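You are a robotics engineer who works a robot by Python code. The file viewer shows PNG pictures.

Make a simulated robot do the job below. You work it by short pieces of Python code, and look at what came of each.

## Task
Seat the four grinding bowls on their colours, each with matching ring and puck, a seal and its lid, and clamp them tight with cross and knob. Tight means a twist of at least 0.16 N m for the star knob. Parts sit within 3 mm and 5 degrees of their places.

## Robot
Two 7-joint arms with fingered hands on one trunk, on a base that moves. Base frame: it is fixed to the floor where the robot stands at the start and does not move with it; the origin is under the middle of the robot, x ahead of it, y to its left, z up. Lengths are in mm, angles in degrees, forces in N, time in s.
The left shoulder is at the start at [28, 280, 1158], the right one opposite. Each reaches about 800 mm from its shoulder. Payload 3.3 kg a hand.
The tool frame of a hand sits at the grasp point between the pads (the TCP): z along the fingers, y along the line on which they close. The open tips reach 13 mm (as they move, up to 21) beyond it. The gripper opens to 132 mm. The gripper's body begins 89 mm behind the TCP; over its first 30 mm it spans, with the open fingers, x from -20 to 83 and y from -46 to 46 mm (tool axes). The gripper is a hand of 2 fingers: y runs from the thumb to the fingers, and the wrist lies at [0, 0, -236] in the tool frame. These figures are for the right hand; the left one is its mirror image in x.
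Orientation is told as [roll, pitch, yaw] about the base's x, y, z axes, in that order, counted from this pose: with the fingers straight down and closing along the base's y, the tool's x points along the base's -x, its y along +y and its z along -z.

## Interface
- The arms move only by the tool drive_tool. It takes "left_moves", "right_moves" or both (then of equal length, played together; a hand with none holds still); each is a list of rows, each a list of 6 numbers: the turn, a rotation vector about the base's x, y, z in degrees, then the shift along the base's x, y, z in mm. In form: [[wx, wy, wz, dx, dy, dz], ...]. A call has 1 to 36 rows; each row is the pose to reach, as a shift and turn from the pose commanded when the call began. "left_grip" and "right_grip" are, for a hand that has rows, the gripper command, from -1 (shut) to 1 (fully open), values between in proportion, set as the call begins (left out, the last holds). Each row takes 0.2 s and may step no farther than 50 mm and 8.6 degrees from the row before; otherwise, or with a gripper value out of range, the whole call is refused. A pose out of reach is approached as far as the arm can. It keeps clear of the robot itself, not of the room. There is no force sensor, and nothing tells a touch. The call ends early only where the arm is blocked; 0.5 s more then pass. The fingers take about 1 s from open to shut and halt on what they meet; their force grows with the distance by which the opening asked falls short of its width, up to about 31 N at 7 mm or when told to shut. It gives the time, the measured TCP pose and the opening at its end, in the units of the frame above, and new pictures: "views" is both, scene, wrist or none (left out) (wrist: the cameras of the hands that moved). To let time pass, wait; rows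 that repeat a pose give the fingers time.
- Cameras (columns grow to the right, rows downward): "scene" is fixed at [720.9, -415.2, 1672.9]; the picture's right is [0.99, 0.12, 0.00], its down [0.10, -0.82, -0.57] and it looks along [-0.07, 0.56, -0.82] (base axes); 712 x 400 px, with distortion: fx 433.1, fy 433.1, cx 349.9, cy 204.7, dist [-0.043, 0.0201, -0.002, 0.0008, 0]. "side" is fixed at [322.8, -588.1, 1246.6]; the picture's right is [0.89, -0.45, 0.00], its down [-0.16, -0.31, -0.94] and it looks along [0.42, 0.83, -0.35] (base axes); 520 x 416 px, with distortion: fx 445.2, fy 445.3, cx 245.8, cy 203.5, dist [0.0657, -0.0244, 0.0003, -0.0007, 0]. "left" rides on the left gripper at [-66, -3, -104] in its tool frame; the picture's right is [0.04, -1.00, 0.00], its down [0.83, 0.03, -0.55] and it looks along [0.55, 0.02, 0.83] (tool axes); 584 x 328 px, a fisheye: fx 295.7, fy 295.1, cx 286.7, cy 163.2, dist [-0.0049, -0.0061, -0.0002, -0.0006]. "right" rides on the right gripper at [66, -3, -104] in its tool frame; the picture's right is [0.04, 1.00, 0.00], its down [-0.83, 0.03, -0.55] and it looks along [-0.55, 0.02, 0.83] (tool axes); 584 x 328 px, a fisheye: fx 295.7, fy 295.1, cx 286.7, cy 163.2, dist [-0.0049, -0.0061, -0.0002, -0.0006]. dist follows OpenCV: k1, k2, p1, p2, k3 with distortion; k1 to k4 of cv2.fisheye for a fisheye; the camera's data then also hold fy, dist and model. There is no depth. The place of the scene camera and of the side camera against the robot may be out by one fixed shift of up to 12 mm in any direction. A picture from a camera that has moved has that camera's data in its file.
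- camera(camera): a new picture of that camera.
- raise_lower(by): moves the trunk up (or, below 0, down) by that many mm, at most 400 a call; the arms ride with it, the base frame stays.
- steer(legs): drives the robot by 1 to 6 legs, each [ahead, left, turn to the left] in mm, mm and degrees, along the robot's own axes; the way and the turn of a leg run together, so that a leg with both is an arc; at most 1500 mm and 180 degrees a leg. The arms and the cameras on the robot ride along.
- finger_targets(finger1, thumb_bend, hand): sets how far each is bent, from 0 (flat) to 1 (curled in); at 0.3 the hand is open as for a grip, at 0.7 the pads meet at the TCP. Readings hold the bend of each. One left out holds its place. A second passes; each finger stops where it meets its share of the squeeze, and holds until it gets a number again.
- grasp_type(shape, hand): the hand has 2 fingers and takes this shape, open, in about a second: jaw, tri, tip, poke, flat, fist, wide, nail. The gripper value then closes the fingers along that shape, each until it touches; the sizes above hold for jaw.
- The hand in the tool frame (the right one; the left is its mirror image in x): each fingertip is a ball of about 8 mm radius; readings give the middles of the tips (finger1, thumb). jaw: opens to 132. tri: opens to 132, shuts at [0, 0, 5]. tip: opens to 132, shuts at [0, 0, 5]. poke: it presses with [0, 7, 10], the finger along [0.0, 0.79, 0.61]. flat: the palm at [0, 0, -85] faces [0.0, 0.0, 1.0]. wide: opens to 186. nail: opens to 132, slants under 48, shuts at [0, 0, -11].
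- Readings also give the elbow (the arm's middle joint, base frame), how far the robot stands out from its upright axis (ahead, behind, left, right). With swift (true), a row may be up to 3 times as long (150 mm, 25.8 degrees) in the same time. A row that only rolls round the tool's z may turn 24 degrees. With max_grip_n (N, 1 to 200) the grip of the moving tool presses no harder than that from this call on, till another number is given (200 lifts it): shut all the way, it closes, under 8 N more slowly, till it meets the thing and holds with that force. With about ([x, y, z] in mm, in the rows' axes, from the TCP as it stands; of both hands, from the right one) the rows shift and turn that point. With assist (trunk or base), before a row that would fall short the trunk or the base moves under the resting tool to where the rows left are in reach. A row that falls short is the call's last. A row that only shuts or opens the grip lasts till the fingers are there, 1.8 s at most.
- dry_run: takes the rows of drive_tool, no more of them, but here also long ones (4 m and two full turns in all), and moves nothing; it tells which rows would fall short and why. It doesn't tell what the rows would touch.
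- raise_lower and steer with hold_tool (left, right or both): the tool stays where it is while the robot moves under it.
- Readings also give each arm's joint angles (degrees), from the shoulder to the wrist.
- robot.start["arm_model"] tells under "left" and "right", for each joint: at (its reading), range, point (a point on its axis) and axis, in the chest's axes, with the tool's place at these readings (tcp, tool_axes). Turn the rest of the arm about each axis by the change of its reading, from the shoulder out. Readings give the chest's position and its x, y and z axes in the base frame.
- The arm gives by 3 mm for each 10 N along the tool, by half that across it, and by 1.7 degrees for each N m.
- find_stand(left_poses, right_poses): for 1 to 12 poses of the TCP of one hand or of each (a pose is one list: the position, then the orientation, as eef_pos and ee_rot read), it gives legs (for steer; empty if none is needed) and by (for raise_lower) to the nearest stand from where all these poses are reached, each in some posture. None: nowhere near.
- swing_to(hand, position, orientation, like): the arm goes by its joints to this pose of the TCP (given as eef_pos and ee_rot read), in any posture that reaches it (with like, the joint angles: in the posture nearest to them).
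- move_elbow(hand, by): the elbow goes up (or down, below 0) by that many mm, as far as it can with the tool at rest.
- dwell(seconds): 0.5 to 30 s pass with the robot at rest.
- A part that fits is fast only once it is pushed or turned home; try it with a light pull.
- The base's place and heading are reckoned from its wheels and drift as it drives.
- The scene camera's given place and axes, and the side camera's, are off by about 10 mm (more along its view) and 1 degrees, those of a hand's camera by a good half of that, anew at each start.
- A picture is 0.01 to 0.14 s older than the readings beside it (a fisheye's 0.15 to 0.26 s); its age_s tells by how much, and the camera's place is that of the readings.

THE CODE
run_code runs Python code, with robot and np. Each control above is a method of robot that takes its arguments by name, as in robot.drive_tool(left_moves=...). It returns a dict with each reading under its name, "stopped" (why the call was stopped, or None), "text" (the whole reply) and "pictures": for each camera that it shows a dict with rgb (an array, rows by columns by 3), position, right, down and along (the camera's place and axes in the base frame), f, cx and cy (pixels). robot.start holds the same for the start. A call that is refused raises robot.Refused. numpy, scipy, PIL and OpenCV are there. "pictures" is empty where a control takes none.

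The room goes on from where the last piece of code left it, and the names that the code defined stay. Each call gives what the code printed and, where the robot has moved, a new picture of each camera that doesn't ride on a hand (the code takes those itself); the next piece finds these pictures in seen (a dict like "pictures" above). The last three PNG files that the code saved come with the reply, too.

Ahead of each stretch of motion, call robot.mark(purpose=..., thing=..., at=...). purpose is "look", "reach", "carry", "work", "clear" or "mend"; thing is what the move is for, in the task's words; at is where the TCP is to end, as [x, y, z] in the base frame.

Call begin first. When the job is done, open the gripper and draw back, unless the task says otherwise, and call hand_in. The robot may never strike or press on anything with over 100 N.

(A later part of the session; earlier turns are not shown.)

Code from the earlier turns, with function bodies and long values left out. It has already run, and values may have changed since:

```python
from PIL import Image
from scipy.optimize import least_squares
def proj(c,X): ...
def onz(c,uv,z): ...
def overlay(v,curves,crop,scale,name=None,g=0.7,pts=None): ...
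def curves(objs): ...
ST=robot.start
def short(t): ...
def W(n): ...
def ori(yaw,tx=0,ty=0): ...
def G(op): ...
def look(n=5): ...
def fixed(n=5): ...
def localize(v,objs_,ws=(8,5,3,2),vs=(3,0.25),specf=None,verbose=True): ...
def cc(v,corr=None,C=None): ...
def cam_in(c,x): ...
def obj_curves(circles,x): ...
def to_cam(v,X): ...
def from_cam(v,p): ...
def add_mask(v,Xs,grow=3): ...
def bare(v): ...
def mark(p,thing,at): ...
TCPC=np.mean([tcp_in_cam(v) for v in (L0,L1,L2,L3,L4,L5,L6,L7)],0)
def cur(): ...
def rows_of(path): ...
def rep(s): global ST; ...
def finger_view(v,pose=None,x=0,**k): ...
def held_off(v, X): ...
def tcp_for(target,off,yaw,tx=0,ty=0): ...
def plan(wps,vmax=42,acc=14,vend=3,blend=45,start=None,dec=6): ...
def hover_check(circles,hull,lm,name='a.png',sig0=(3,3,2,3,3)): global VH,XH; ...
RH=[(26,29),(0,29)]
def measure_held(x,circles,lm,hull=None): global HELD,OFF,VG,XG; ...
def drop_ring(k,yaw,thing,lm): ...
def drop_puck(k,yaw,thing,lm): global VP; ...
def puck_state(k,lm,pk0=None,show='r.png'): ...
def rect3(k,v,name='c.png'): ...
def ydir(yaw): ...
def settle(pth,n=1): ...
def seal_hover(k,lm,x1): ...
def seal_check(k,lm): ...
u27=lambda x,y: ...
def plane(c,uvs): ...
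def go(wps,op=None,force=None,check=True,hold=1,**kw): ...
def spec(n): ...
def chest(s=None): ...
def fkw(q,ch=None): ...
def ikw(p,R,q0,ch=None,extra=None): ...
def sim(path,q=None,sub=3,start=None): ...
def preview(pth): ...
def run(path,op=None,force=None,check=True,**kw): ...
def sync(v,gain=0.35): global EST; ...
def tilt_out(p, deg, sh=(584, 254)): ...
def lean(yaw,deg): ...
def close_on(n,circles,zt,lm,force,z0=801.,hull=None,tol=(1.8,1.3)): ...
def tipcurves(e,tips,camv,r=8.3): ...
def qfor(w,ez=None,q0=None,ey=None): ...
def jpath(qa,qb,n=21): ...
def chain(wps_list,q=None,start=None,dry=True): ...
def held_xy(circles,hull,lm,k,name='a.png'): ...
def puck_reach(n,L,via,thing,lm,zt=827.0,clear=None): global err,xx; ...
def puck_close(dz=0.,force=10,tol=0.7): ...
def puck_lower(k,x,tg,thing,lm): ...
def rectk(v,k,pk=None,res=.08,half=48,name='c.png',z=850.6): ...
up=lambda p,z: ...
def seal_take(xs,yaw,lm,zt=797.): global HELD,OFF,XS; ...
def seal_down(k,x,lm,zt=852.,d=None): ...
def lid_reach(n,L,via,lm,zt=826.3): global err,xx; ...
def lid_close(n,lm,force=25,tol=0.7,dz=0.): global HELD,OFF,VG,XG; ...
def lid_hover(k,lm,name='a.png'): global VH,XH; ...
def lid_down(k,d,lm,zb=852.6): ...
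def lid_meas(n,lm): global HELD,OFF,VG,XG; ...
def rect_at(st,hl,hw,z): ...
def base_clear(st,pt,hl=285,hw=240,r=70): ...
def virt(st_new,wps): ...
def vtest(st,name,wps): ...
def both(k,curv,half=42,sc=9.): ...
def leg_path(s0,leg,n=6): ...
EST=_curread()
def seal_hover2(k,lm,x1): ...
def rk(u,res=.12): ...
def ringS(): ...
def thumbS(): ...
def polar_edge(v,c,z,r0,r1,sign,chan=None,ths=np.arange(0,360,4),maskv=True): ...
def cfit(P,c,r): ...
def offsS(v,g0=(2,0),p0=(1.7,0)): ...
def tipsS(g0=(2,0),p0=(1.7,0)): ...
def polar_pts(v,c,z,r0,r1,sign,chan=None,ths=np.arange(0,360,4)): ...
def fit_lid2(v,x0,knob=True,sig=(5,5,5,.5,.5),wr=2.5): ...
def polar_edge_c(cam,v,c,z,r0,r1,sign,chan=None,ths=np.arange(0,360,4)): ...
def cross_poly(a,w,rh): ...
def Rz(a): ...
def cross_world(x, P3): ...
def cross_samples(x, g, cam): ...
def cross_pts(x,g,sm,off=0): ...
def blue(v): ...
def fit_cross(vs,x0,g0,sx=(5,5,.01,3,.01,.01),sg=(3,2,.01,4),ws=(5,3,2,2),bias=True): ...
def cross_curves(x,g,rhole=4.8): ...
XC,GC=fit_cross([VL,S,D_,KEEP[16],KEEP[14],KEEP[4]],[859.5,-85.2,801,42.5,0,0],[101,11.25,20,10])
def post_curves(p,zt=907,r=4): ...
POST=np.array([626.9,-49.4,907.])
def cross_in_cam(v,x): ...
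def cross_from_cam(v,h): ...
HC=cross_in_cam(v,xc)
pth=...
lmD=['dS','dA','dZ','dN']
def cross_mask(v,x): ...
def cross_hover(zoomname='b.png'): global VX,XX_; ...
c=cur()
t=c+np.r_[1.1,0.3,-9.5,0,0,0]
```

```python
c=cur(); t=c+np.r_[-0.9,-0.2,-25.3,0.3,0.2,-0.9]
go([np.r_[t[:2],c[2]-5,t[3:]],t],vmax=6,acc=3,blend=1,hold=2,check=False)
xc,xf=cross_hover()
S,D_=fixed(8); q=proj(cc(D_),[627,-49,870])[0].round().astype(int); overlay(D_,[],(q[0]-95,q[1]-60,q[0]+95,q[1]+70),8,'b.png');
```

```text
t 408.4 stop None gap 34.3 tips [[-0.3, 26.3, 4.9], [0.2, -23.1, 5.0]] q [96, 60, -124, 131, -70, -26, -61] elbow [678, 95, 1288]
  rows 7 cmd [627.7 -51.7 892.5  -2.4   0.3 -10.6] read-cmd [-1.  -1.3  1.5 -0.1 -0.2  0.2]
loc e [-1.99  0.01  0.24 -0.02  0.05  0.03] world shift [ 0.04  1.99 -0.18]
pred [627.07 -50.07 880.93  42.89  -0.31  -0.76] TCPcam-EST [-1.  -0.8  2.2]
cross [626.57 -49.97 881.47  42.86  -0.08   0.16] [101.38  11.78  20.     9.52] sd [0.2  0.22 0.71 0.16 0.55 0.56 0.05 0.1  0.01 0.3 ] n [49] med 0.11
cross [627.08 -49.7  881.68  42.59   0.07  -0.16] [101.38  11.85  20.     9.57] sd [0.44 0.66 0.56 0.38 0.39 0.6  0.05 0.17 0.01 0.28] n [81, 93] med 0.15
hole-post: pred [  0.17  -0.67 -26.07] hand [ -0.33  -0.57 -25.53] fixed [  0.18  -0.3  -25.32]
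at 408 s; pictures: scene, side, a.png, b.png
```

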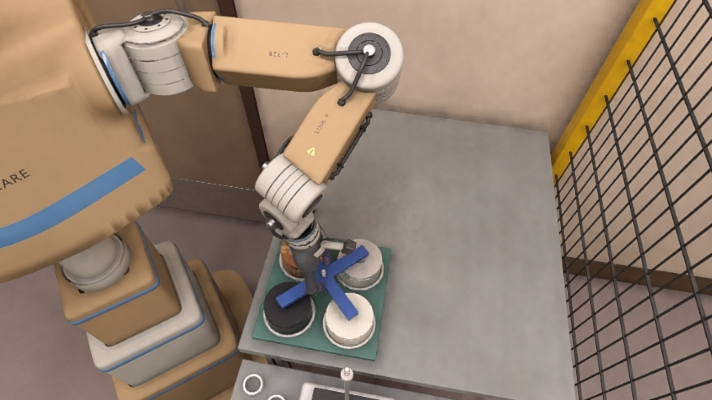

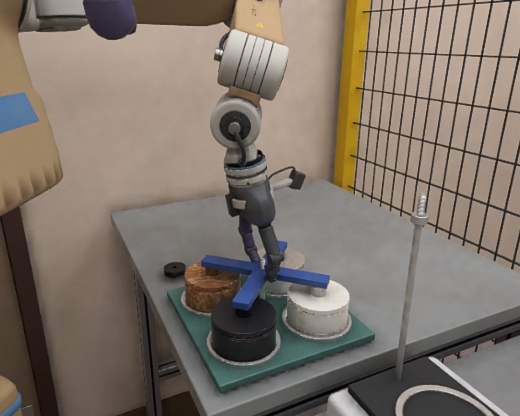

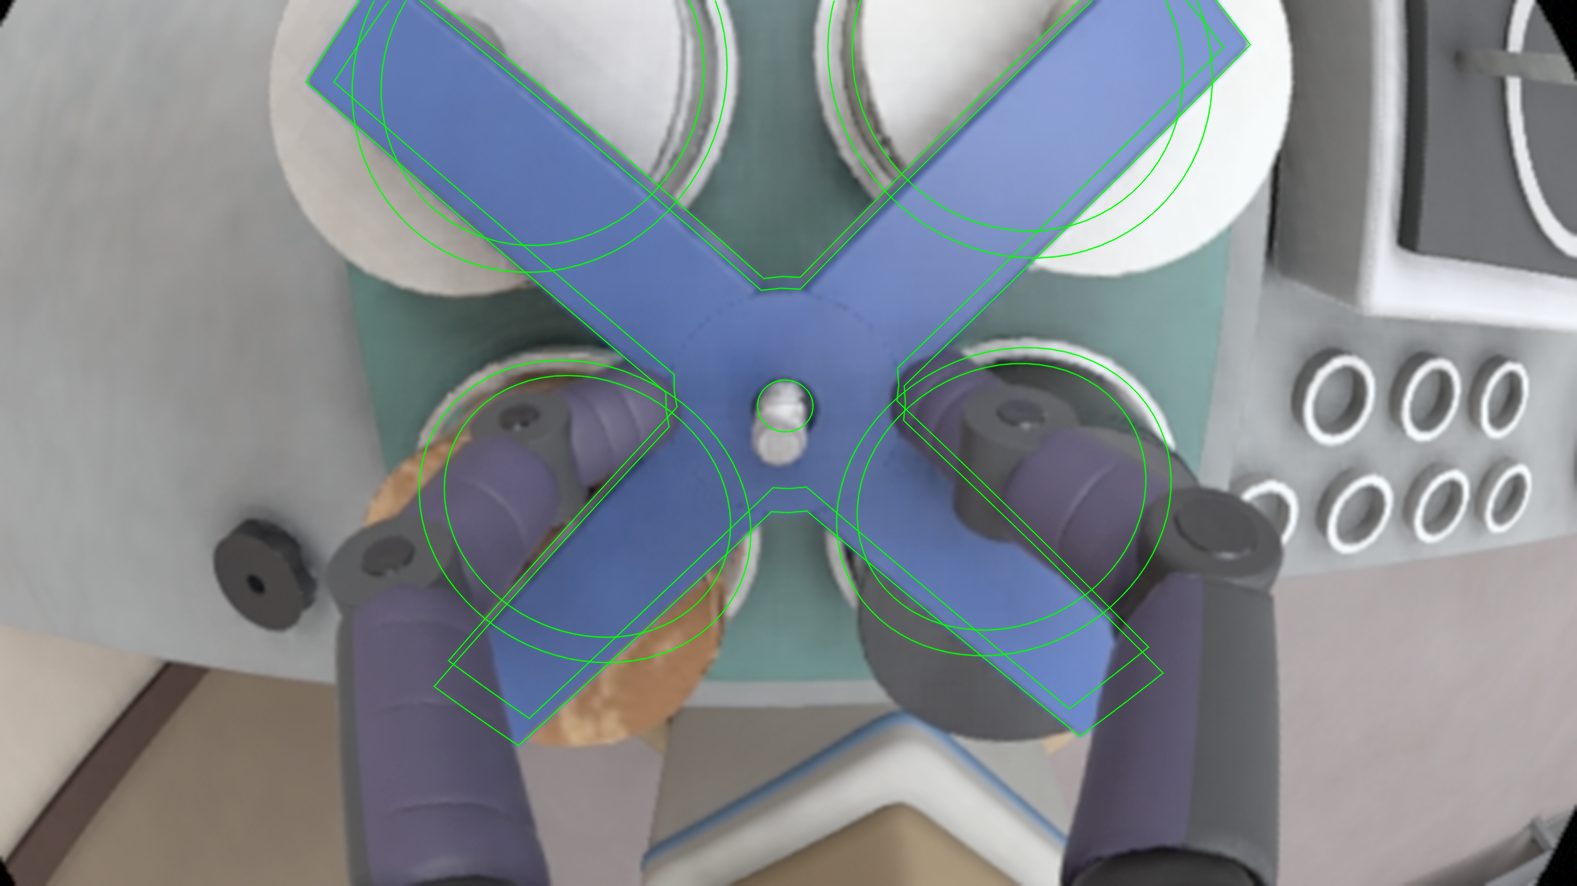

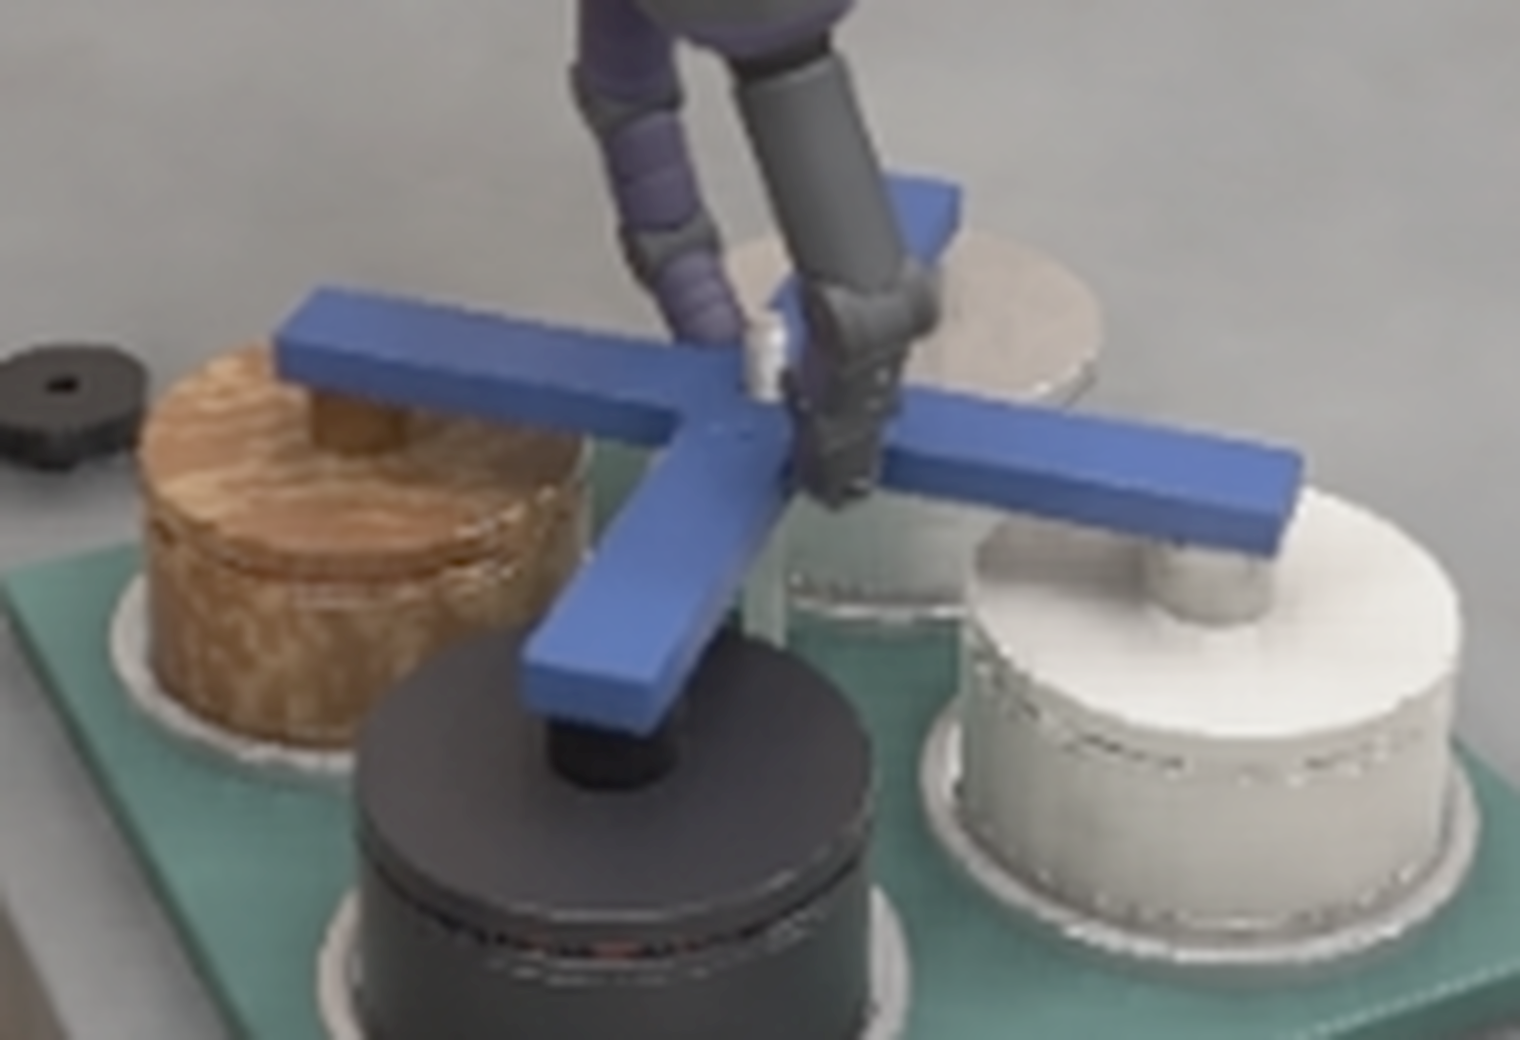

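```python
c=cur(); KN=W('knob')
for yk,ln,yp in [(60,0,200),(100,0,230),(130,0,240),(160,0,250),(100,-8,230)]:
    Lk=lean(yk,ln); Lp=[yp,-(Lk[1]*np.cos(np.radians(yp-yk))-Lk[2]*np.sin(np.radians(yp-yk)))*-1,(Lk[1]*np.sin(np.radians(yp-yk))+Lk[2]*np.cos(np.radians(yp-yk)))]
    wps=[up(c,935),np.r_[600,20,935,yk*.35,0,-5],np.r_[570,90,925,yk*.7,0,-2],np.r_[KN,880,Lk],np.r_[KN,818,Lk],np.r_[KN,900,Lk],np.r_[580,80,940,(2*yk+yp)/3,0,0],np.r_[610,0,940,(yk+2*yp)/3,0,0],np.r_[POST[:2],935,yp,0,0],np.r_[POST[:2],908,yp,0,0]]
    o=sim(np.array(wps),sub=8); print(yk,ln,yp,'pick q',o[4,:7].round().astype(int).tolist(),'elbow',o[4,7:10].round(),'post q',o[-1,:7].round().astype(int).tolist(),'max err',o[:,-1].max().round(1),'q4max',o[:,3].max().round(), 'elbow y',o[:,8].max().round())
    print('   ',short(robot.dry_run(left_moves=rows_of(np.array(wps)))['text'])[:400])
```

```text
60 0 200 pick q [7, 140, -120, 143, 28, 6, -91] elbow [ 529.  237. 1490.] post q [7, 89, -82, 143, 28, -55, 54] max err 186.1 q4max 143.0 elbow y 263.0
    row 2, 3, 4, 6, 7, 8, 9, 10 j3, 4  10.0/3.0
100 0 230 pick q [-38, 100, -45, 131, -7, -33, -17] elbow [ 638.  232. 1299.] post q [-54, 134, 11, 126, -35, -5, 162] max err 14.0 q4max 144.0 elbow y 253.0
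    row 2, 3, 4, 6, 7, 8, 9, 10 j3, 4  9.0/4.0
130 0 240 pick q [-38, 100, -44, 131, -8, -33, 14] elbow [ 638.  232. 1299.] post q [-52, 147, -6, 127, -12, -4, 170] max err 12.2 q4max 144.0 elbow y 258.0
    row 2, 3, 4, 7, 8, 9, 10 j3, 4  6.0/3.0
160 0 250 pick q [-41, 101, -42, 131, -8, -33, 44] elbow [ 640.  229. 1299.] post q [-51, 147, -19, 129, 3, -7, 168] max err 18.9 q4max 144.0 elbow y 229.0
    row 2, 3, 4, 6, 7, 8, 9, 10 j3, 4  9.0/6.0
100 -8 230 pick q [-66, 100, -5, 131, -33, -35, 2] elbow [ 648.  214. 1280.] post q [-54, 134, 12, 126, -35, -5, 162] max err 47.1 q4max 143.0 elbow y 248.0
    row 2, 3, 4, 6, 7, 8, 9, 10 j3, 4  9.0/4.0
at 408 s; pictures: scene, side
```

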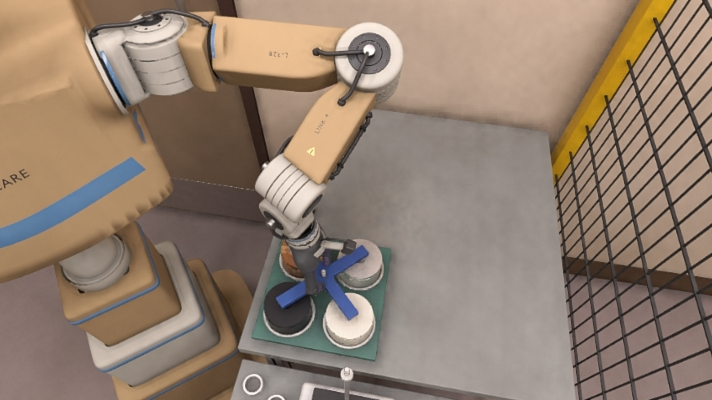

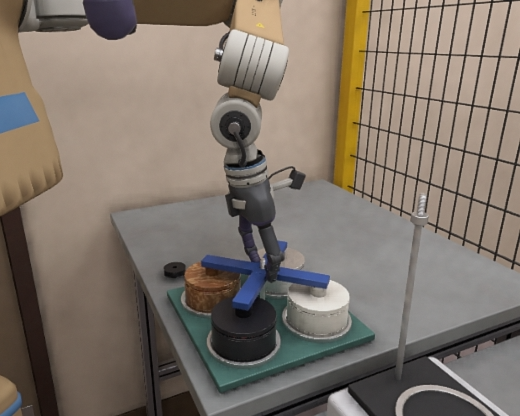

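```python
print(ST['trunk travel left (down, up)'],chest()[0].round(),chest()[1].round(2))
def test(wps,dz=0,label=''):
    w=np.array(wps,float); w[:,2]-=dz; o=sim(w,sub=8); print(label,'q4max',o[:,3].max().round(),'err',o[:,-1].max().round(1),'elbow y',o[:,8].max().round()); 
    for a,b in zip(w,o): print('    ',(a[:4]+[0,0,dz,0]).round().tolist(),b[:7].round().astype(int).tolist())
    print('   ',short(robot.dry_run(left_moves=rows_of(w))['text'])[:300])
yk,yp=120,250
test([up(c,925),np.r_[645,50,925,35,0,-3],np.r_[630,130,885,80,0,0],np.r_[KN,850,yk,0,0],np.r_[KN,818,yk,0,0],np.r_[KN,845,yk,0,0],np.r_[620,130,880,160,0,0],np.r_[645,50,930,205,0,0],np.r_[POST[:2],930,yp,0,0],np.r_[POST[:2],908,yp,0,0]],0,'arc')
test([up(c,892+90),np.r_[590,50,940,50,0,-3],np.r_[KN,870,yk,0,0],np.r_[KN,818,yk,0,0],np.r_[KN,880,yk,0,0],np.r_[580,70,935,170,0,0],np.r_[POST[:2],930,yp,0,0],np.r_[POST[:2],908,yp,0,0]],90,'trunk+90')
```

```text
[-567.0, 194.0] [ 159.  -81. 1286.] [[ 0.62  0.79  0.01]
 [-0.78  0.62 -0.01]
 [-0.01 -0.    1.  ]]
arc q4max 137.0 err 6.5 elbow y 341.0
     [628.0, -52.0, 925.0, -2.0] [102, 61, -123, 136, -76, -21, -58]
     [645.0, 50.0, 925.0, 35.0] [108, 93, -122, 133, -80, -14, -53]
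     [630.0, 130.0, 885.0, 80.0] [105, 112, -125, 127, -76, -18, -33]
     [546.0, 149.0, 850.0, 120.0] [104, 122, -141, 137, -67, -33, 3]
     [546.0, 149.0, 818.0, 120.0] [122, 136, -146, 130, -79, -38, -7]
     [546.0, 149.0, 845.0, 120.0] [119, 133, -141, 136, -83, -34, 2]
     [620.0, 130.0, 880.0, 160.0] [117, 116, -132, 128, -83, -20, 48]
     [645.0, 50.0, 930.0, 205.0] [122, 93, -133, 130, -83, -9, 114]
     [627.0, -49.0, 930.0, 250.0] [106, 71, -123, 125, -70, -4, 172]
     [627.0, -49.0, 908.0, 250.0] [95, 70, -116, 123, -70, -9, 172]
    row 8, 9, 10 j7  24.0/80.0
trunk+90 q4max 134.0 err 0.0 elbow y 264.0
     [628.0, -52.0, 982.0, -2.0] [96, 60, -124, 131, -70, -26, -61]
     [590.0, 50.0, 940.0, 50.0] [86, 84, -130, 134, -55, -32, -37]
     [546.0, 149.0, 870.0, 120.0] [68, 89, -146, 124, -13, -33, 0]
     [546.0, 149.0, 818.0, 120.0] [56, 74, -147, 112, 0, -31, 5]
     [546.0, 149.0, 880.0, 120.0] [68, 93, -143, 126, -17, -34, 0]
     [580.0, 70.0, 935.0, 170.0] [82, 88, -127, 133, -54, -29, 77]
     [627.0, -49.0, 930.0, 250.0] [84, 64, -119, 115, -59, -17, 170]
     [627.0, -49.0, 908.0, 250.0] [80, 62, -120, 112, -54, -18, 167]
    row 7, 8 j3, 7  6.0/13.0
at 408 s; pictures: scene, side
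```

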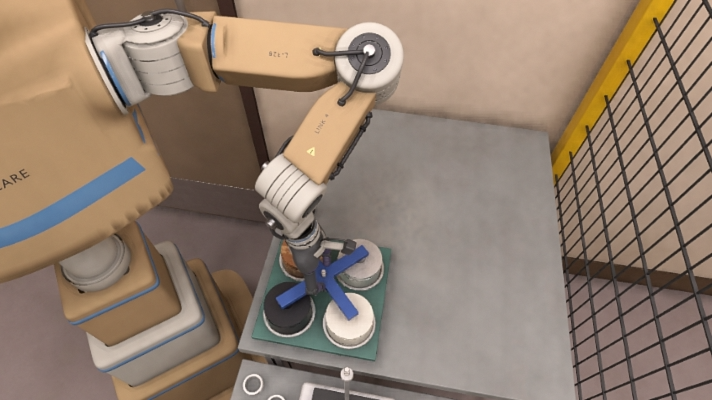

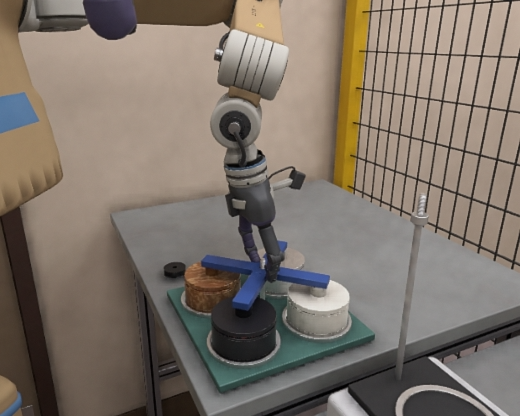

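```python
c=cur(); d=c+np.r_[0,0,-1,0,0,0]; yk=120
mark('clear','cross',up(c,930))
run(np.array([d,d,d]+list(plan([up(c,918)],start=d,vmax=15,acc=6,vend=8))),op=60,check=False)
t=np.r_[KN+[1,0],824,yk,0,0]
mark('reach','star knob',up(t,818))
pth=settle(plan([up(c,936),np.r_[645,50,930,35,0,-3],np.r_[628,132,888,80,0,0],np.r_[t[:2],856,yk,0,0],t],vmax=38,acc=10,blend=30),3); o=preview(pth); print(np.round(pth[:,:4]).tolist())
```

```text
t 410.1 stop None gap 60.8 tips [[0.6, 37.3, 5.5], [0.0, -39.3, 4.2]] q [100, 61, -123, 135, -75, -23, -58] elbow [678, 101, 1298]
  rows 7 cmd [627.7 -51.7 918.   -2.4   0.3 -10.6] read-cmd [-1.4 -1.3  0.1 -0.1 -0.2  0.3]
elbow y max 340.0 end q [123, 137, -145, 130, -82, -38, -6] elbow [ 457.  334. 1159.] err 0.0 | ok
[[628.0, -52.0, 926.0, -2.0], [629.0, -43.0, 934.0, 1.0], [632.0, -28.0, 934.0, 6.0], [635.0, -8.0, 933.0, 14.0], [639.0, 13.0, 932.0, 21.0], [642.0, 33.0, 930.0, 29.0], [642.0, 51.0, 926.0, 37.0], [641.0, 67.0, 921.0, 45.0], [638.0, 82.0, 914.0, 53.0], [635.0, 96.0, 906.0, 60.0], [632.0, 110.0, 899.0, 68.0], [626.0, 122.0, 892.0, 76.0], [617.0, 131.0, 885.0, 84.0], [604.0, 137.0, 879.0, 92.0], [588.0, 140.0, 872.0, 100.0], [573.0, 143.0, 866.0, 107.0], [561.0, 146.0, 861.0, 113.0], [552.0, 148.0, 853.0, 117.0], [547.0, 149.0, 840.0, 120.0], [547.0, 149.0, 829.0, 120.0], [547.0, 149.0, 824.0, 120.0], [547.0, 149.0, 824.0, 120.0], [547.0, 149.0, 824.0, 120.0], [547.0, 149.0, 824.0, 120.0]]
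at 410 s; pictures: scene, side
```

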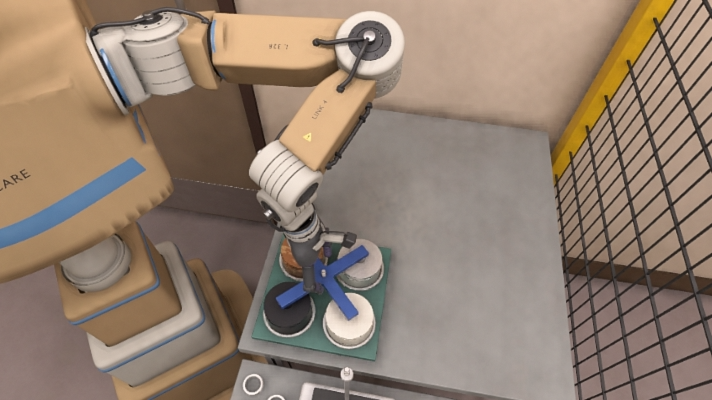

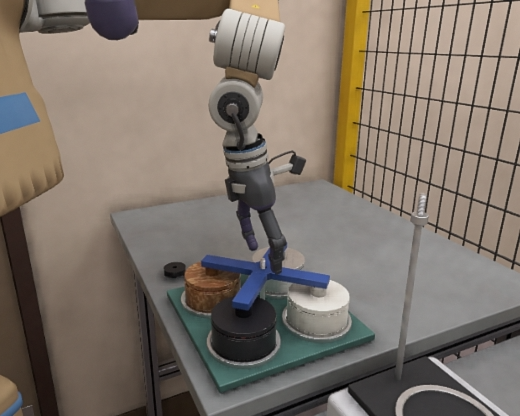

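```python
run(pth)
v=look(8); VK=v; localize(v,['knob','dA','dS'],ws=(8,5,3,2),vs=(4,.25)); R=ori(*EST[3:])
ball=from_cam(v,TCPC)+np.array(ST['left_fingertips'])@R.T; print('balls-knob',(ball-np.r_[KN,801]).round(1),'mid',(ball.mean(0)-np.r_[KN,801]).round(2))
overlay(v,curves(['knob','dA','dS']),(0,0,584,328),2.7,'a.png'); overlay(v,[],(220,90,370,220),8,'b.png',g=.45);
```

```text
t 415.0 stop None gap 60.7 tips [[0.6, 37.3, 5.5], [0.0, -39.3, 4.2]] q [80, 104, -142, 131, -34, -34, 0] elbow [576, 301, 1271]
  rows 24 cmd [546.7 148.8 824.  120.    0.    0. ] read-cmd [-0.8 -2.   1.8  0.1  0.2 -0. ]
loc e [ 1.63 -2.32 -1.07  0.05  0.09 -0.09] world shift [ 0.25  3.   -0.38]
balls-knob [[-31.  -18.   18.3]
 [ 35.   20.8  19.6]] mid [ 2.02  1.4  18.99]
at 415 s; pictures: scene, side, a.png, b.png
```

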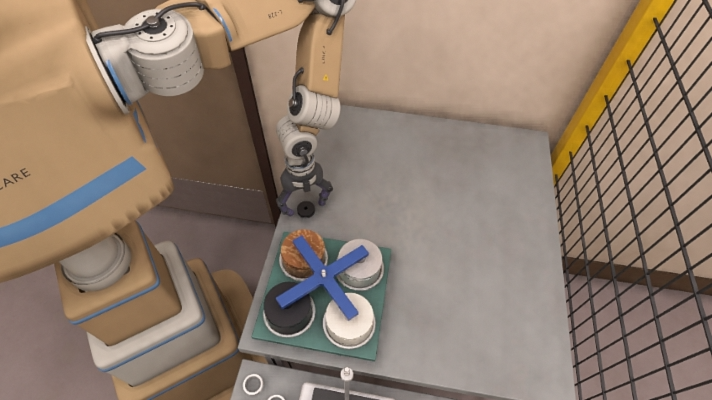

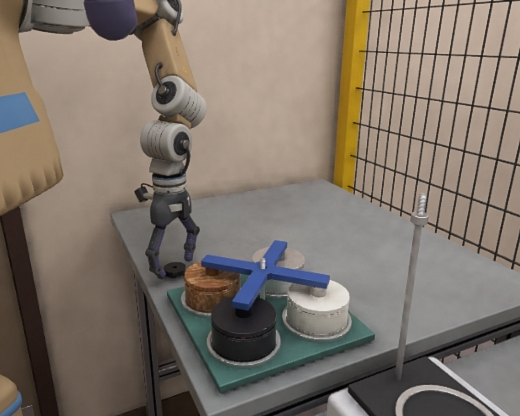

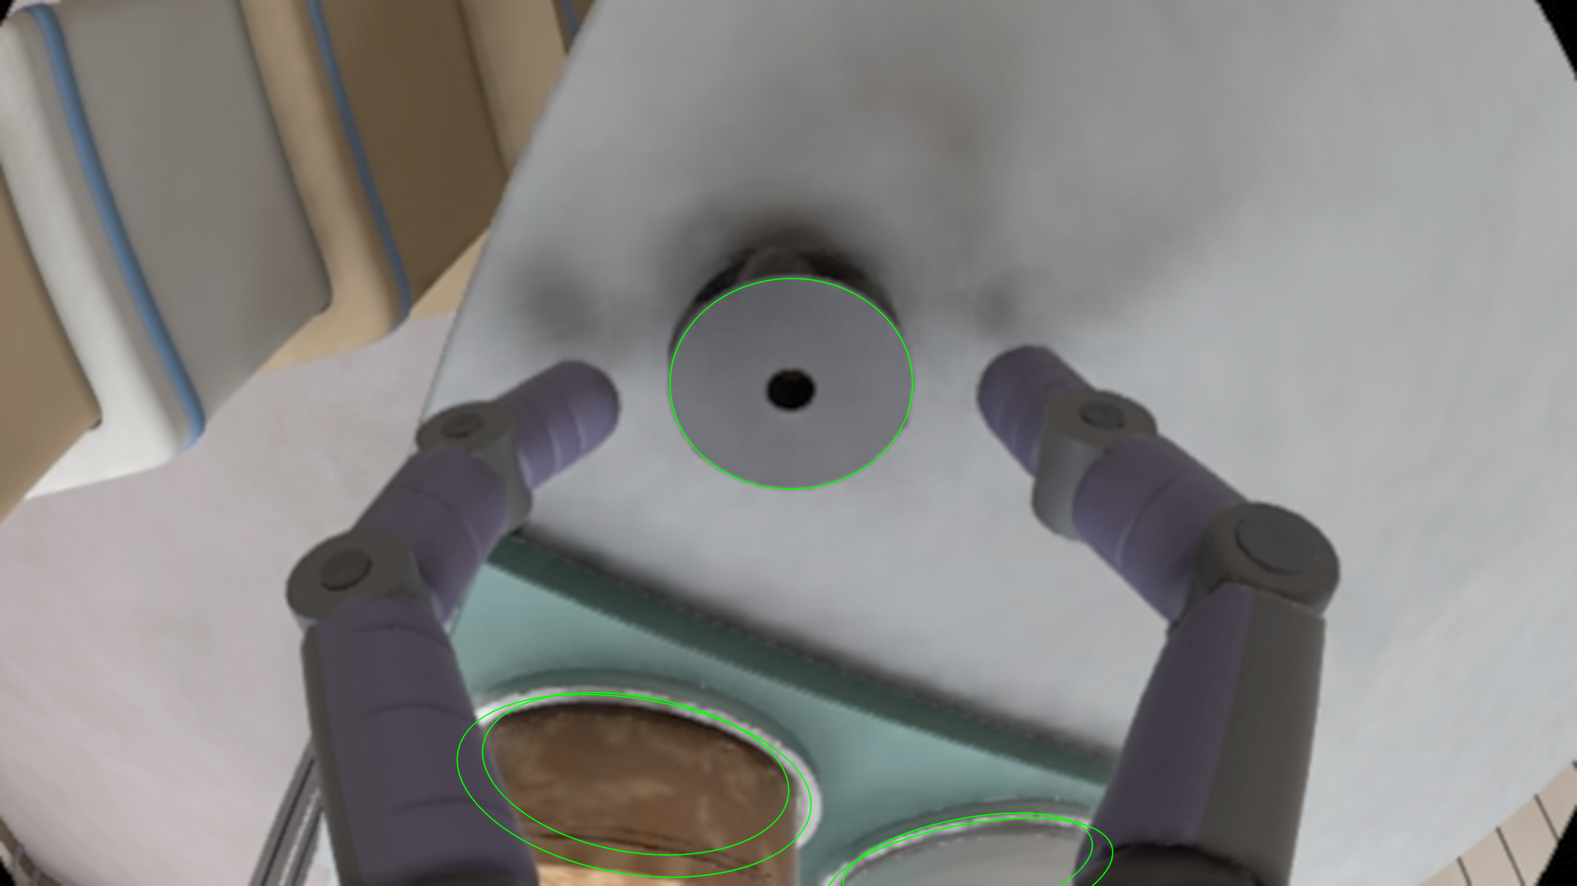

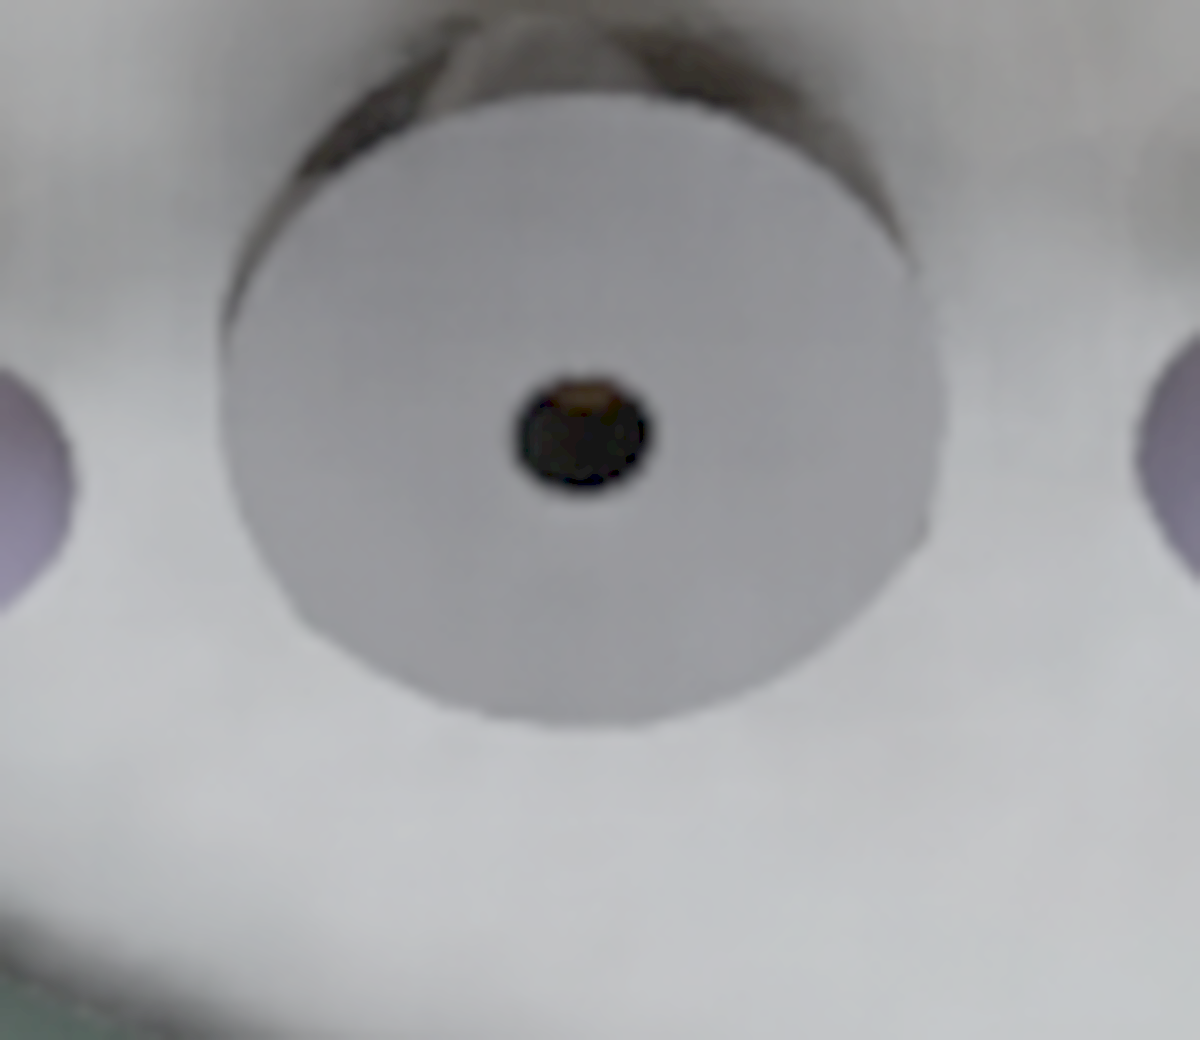

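```python
c=cur(); t=c+np.r_[-1.0,-1.2,-6.8,0,0,0]
run(np.array([c+.6*(t-c),t,t]),op=46,force=15,check=False)
run(np.array([t]*1),op=0,force=15,check=False)
if ST['left_finger_gap']>41.5: rep(robot.dwell(seconds=.6))
KNOB=[(16,20.7,'all','edge'),(16,4.0,'all','edge')]
def fit_knob(v,x0,sig=(4,4,3,.5,.5),wr=2.5,hole=True):
    x=np.array(x0,float); x0=x.copy(); cam=cc(v)
    for it in range(3):
        cm=cam_in(cam,x); ob=[]
        P=polar_edge_c(cm,v,(0,0),16,RH-min(wr,2),RH+min(wr,2),1,ths=np.arange(0,360,10))
        if len(P): ob.append((proj(cm,np.c_[P[:,:2],np.full(len(P),16)]),RH))
        # outer rim: strongest edge of either sign
        P1=polar_edge_c(cm,v,(0,0),16,RK-wr,RK+wr,1); P2=polar_edge_c(cm,v,(0,0),16,RK-wr,RK+wr,-1); d={}
        cl=cm['position'][:2]/np.linalg.norm(cm['position'][:2])
        for p in P1: 
            if p[:2]@cl<0: d[p[2]]=p
        for p in P2:
            if p[:2]@cl>.4*RK or (p[:2]@cl<0 and (p[2] not in d or p[3]>d[p[2]][3])): d[p[2]]=p
        P=np.array(list(d.values())); ob.append((proj(cm,np.c_[P[:,:2],np.full(len(P),16)]),RK))
        def f(y):
            e=np.concatenate([np.hypot(*onz(cam_in(cam,y),uv,16)[:,:2].T)-r for uv,r in ob])/.2
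            return np.r_[.6*np.sign(e)*np.sqrt(np.log1p(e*e)),(y-x0)/np.array(sig)]
        o=least_squares(f,x); x=o.x; wr=max(1.2,wr*.7)
    print('knob',x.round(2),'n',[len(a[0]) for a in ob],'sd',np.sqrt(np.diag(np.linalg.inv(o.jac.T@o.jac))).round(2),'r',[np.median(np.hypot(*onz(cam_in(cam,x),uv,16)[:,:2].T)).round(2) for uv,r in ob]); return x
RK,RH=20.7,3.9
fit_knob(VK,np.r_[KN,801,0,0],sig=(4,4,.05,.1,.1))
v=look(8); localize(v,['dA','dS'],ws=(4,3,2),vs=(2,.2)); xk=fit_knob(v,np.r_[KN,801,0,0])
ball=from_cam(v,TCPC)+np.array(ST['left_fingertips'])@R.T; print('balls-knob',(ball-xk[:3]).round(1),'OFF',held_off(v,xk).round(2))
overlay(v,obj_curves(KNOB,xk),(190,80,400,230),7,'b.png',g=.5);
```

```text
t 416.0 stop None gap 43.2 tips [[-0.2, 28.0, 4.8], [0.1, -29.4, 4.0]] q [78, 101, -144, 130, -29, -34, 0] elbow [588, 290, 1273]
  rows 3 cmd [545.7 147.6 817.2 120.    0.    0. ] read-cmd [-1.6 -0.1  0.4  0.1  0.2 -0.1]
t 417.1 stop None gap 36.6 tips [[-0.4, 26.1, 5.0], [-0.8, -25.8, 4.7]] q [78, 101, -144, 130, -29, -34, 0] elbow [588, 290, 1273]
  rows 1 cmd [545.7 147.6 817.2 120.    0.    0. ] read-cmd [-1.6 -0.2  0.3  0.1  0.2 -0.1]
knob [545.38 148.82 801.03  -0.06  -0.04] n [36, 77] sd [0.09 0.08 0.05 0.1  0.1 ] r [np.float64(4.12), np.float64(21.02)]
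loc e [ 0.8  -0.84  0.67 -0.06 -0.03  0.01] world shift [ 0.56  0.67 -1.02]
knob [544.91 147.98 802.51   0.16  -0.13] n [36, 53] sd [0.21 0.33 0.46 0.42 0.39] r [np.float64(4.08), np.float64(20.67)]
balls-knob [[-21.9 -12.9   9.2]
 [ 22.8  13.4   9.5]] OFF [-0.62  0.65 14.25]
at 417 s; pictures: scene, side, b.png
```

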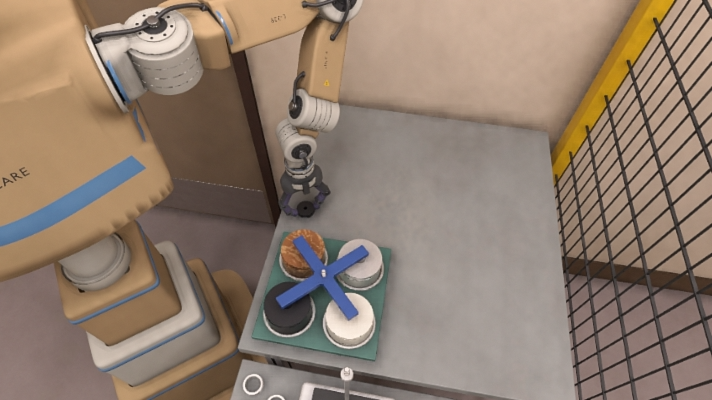

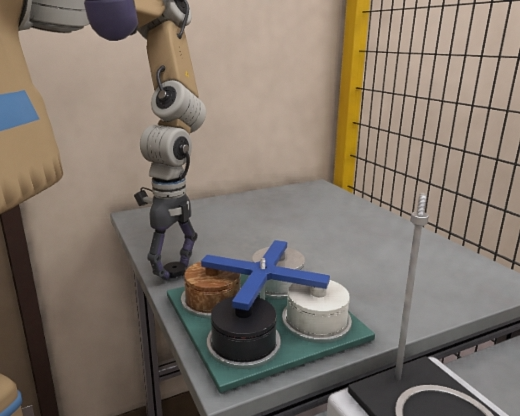

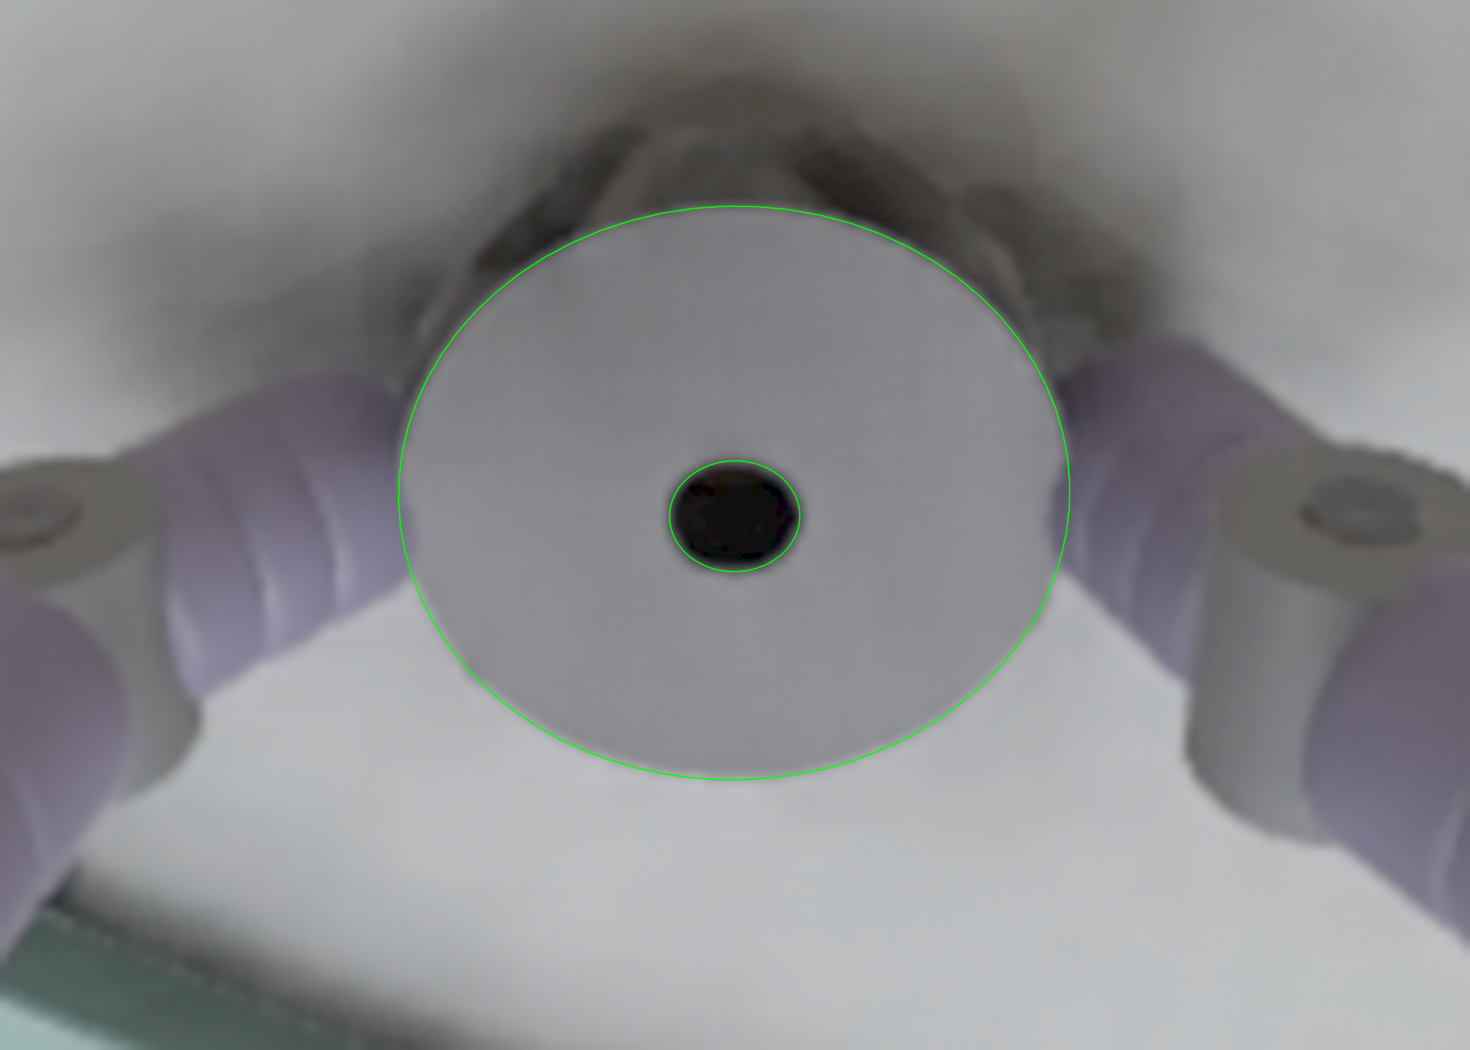

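```python
RK,RH=21.0,4.1; KNOB=[(16,21.,'all','edge'),(16,4.1,'all','edge')]
xk=fit_knob(v,np.r_[KN,801,0,0]); HK=to_cam(v,xk[:3]); OFFK=held_off(v,xk); print(OFFK.round(2))
c=cur()
for yp in (230,240,250):
    t=tcp_for([POST[0]+.5,POST[1],912.],OFFK,yp)
    pth=settle(plan([up(c,850),np.r_[618,132,885,120+.33*(yp-120),0,0],np.r_[645,50,934,120+.66*(yp-120),0,0],np.r_[t[:2]+[2,6],938,yp,0,0],t],vmax=38,acc=10,blend=25),3); print(yp,len(pth)); o=preview(pth)
```

```text
knob [545.36 147.15 800.96   0.25  -0.11] n [36, 53] sd [0.21 0.32 0.45 0.42 0.39] r [np.float64(4.17), np.float64(20.98)]
[ 0.32  0.67 15.8 ]
230 22
elbow y max 314.0 end q [87, 70, -100, 126, -80, -9, 158] elbow [ 673.  146. 1274.] err 0.0 | ok
240 24
elbow y max 314.0 end q [87, 70, -100, 126, -80, -9, 168] elbow [ 673.  146. 1275.] err 0.0 | ok
250 25
elbow y max 314.0 end q [77, 73, -88, 124, -81, -8, 171] elbow [ 669.  161. 1262.] err 5.9 | row 20, 21, 22, 23, 24, 25 j5, 7  4.0/2.0
at 417 s; pictures: scene, side
```

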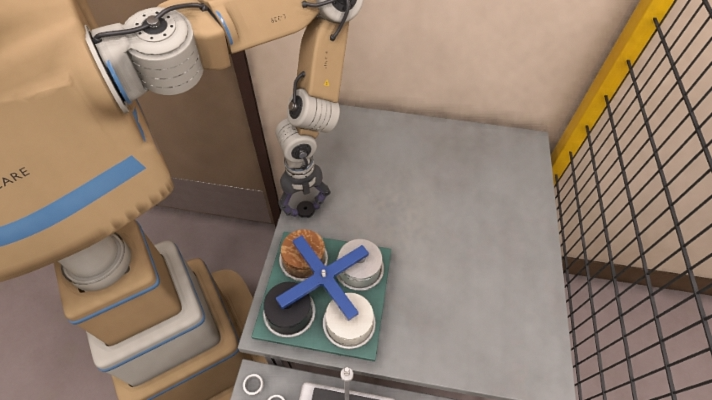

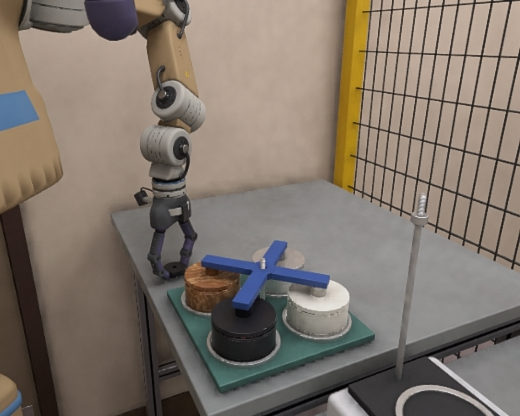

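```python
yp=230; t=tcp_for([POST[0]+.8,POST[1],912.],OFFK,yp)
pth=settle(plan([up(c,850),np.r_[618,132,885,120+.33*(yp-120),0,0],np.r_[645,50,934,120+.66*(yp-120),0,0],np.r_[t[:2]+[2,6],938,yp,0,0],t],vmax=38,acc=10,blend=25),3)
mark('carry','star knob',tcp_for([*POST[:2],893],OFFK,yp)); run(pth)
XCR=np.array([626.9,-49.6,881.2,42.7,0,0])
KH=[(16,21.5),(0,21.5)]
def knob_look(side=True):
    global VKH,XKH
    v=look(8); x0=np.r_[from_cam(v,HK),0,0]; cross_mask(v,XCR); add_mask(v,obj_curves(KH,x0),grow=3); localize(v,lmD,ws=(6,4,2,2),vs=(3,.25)); x0=np.r_[from_cam(v,HK),0,0]
    xk=fit_knob(bare(v),x0,sig=(2,2,1.5,2,2)); vm=bare(v); vm=dict(vm); vm.pop('mask0',None); add_mask(vm,obj_curves(KH,xk),grow=3)
    xc,_=fit_cross([vm],XCR,GC,sx=(2,2,2,2,.3,.3),sg=(.05,.2,.01,.3),ws=(4,3,2))
    print('knob-post pred',(x0[:3]-POST).round(2),'fit',(xk[:3]-POST).round(2),'| cross-post',(xc[:3]-POST).round(2),'TCPcam-EST',(from_cam(v,TCPC)-EST[:3]).round(1),'OFF',held_off(v,xk).round(2))
    overlay(v,obj_curves(KNOB,xk)+cross_curves(xc,GC)[:1]+curves(lmD),(0,0,584,328),2.7,'a.png'); VKH,XKH=v,xk
    S,D_=fixed(8); ims=[]
    for u in(S,D_):
        q=proj(cc(u),[*POST[:2],905])[0].round().astype(int); ims.append(overlay(u,obj_curves(KNOB,xk),(q[0]-32,q[1]-32,q[0]+32,q[1]+32),12,g=.6))
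    Image.fromarray(np.hstack(ims)).save('b.png'); return xk,xc
xk,xc=knob_look()
```

```text
t 421.6 stop None gap 36.2 tips [[-0.4, 26.1, 5.0], [-0.8, -25.8, 4.7]] q [92, 70, -106, 127, -78, -8, 158] elbow [673, 142, 1283]
  rows 22 cmd [627.  -49.2 927.8 230.    0.    0. ] read-cmd [-0.1 -2.3  0.9 -0.3  0.1  0.1]
loc e [-0.34 -0.03  0.56  0.01 -0.01  0.04] world shift [ 0.44 -0.02 -0.48]
knob [626.92 -50.1  913.11  -0.35   0.49] n [32, 50] sd [0.42 0.47 0.72 0.69 0.67] r [np.float64(4.27), np.float64(20.98)]
cross [627.16 -50.14 882.37  42.72   0.08   0.07] [101.38  11.73  20.     9.53] sd [0.23 0.23 0.59 0.12 0.22 0.24 0.05 0.11 0.01 0.29] n [74] med 0.2
knob-post pred [ 0.04 -0.61  5.98] fit [ 0.02 -0.7   6.11] | cross-post [  0.26  -0.74 -24.63] TCPcam-EST [-0.8 -0.6  1. ] OFF [ 0.25  0.7  15.67]
at 422 s; pictures: scene, side, a.png, b.png
```

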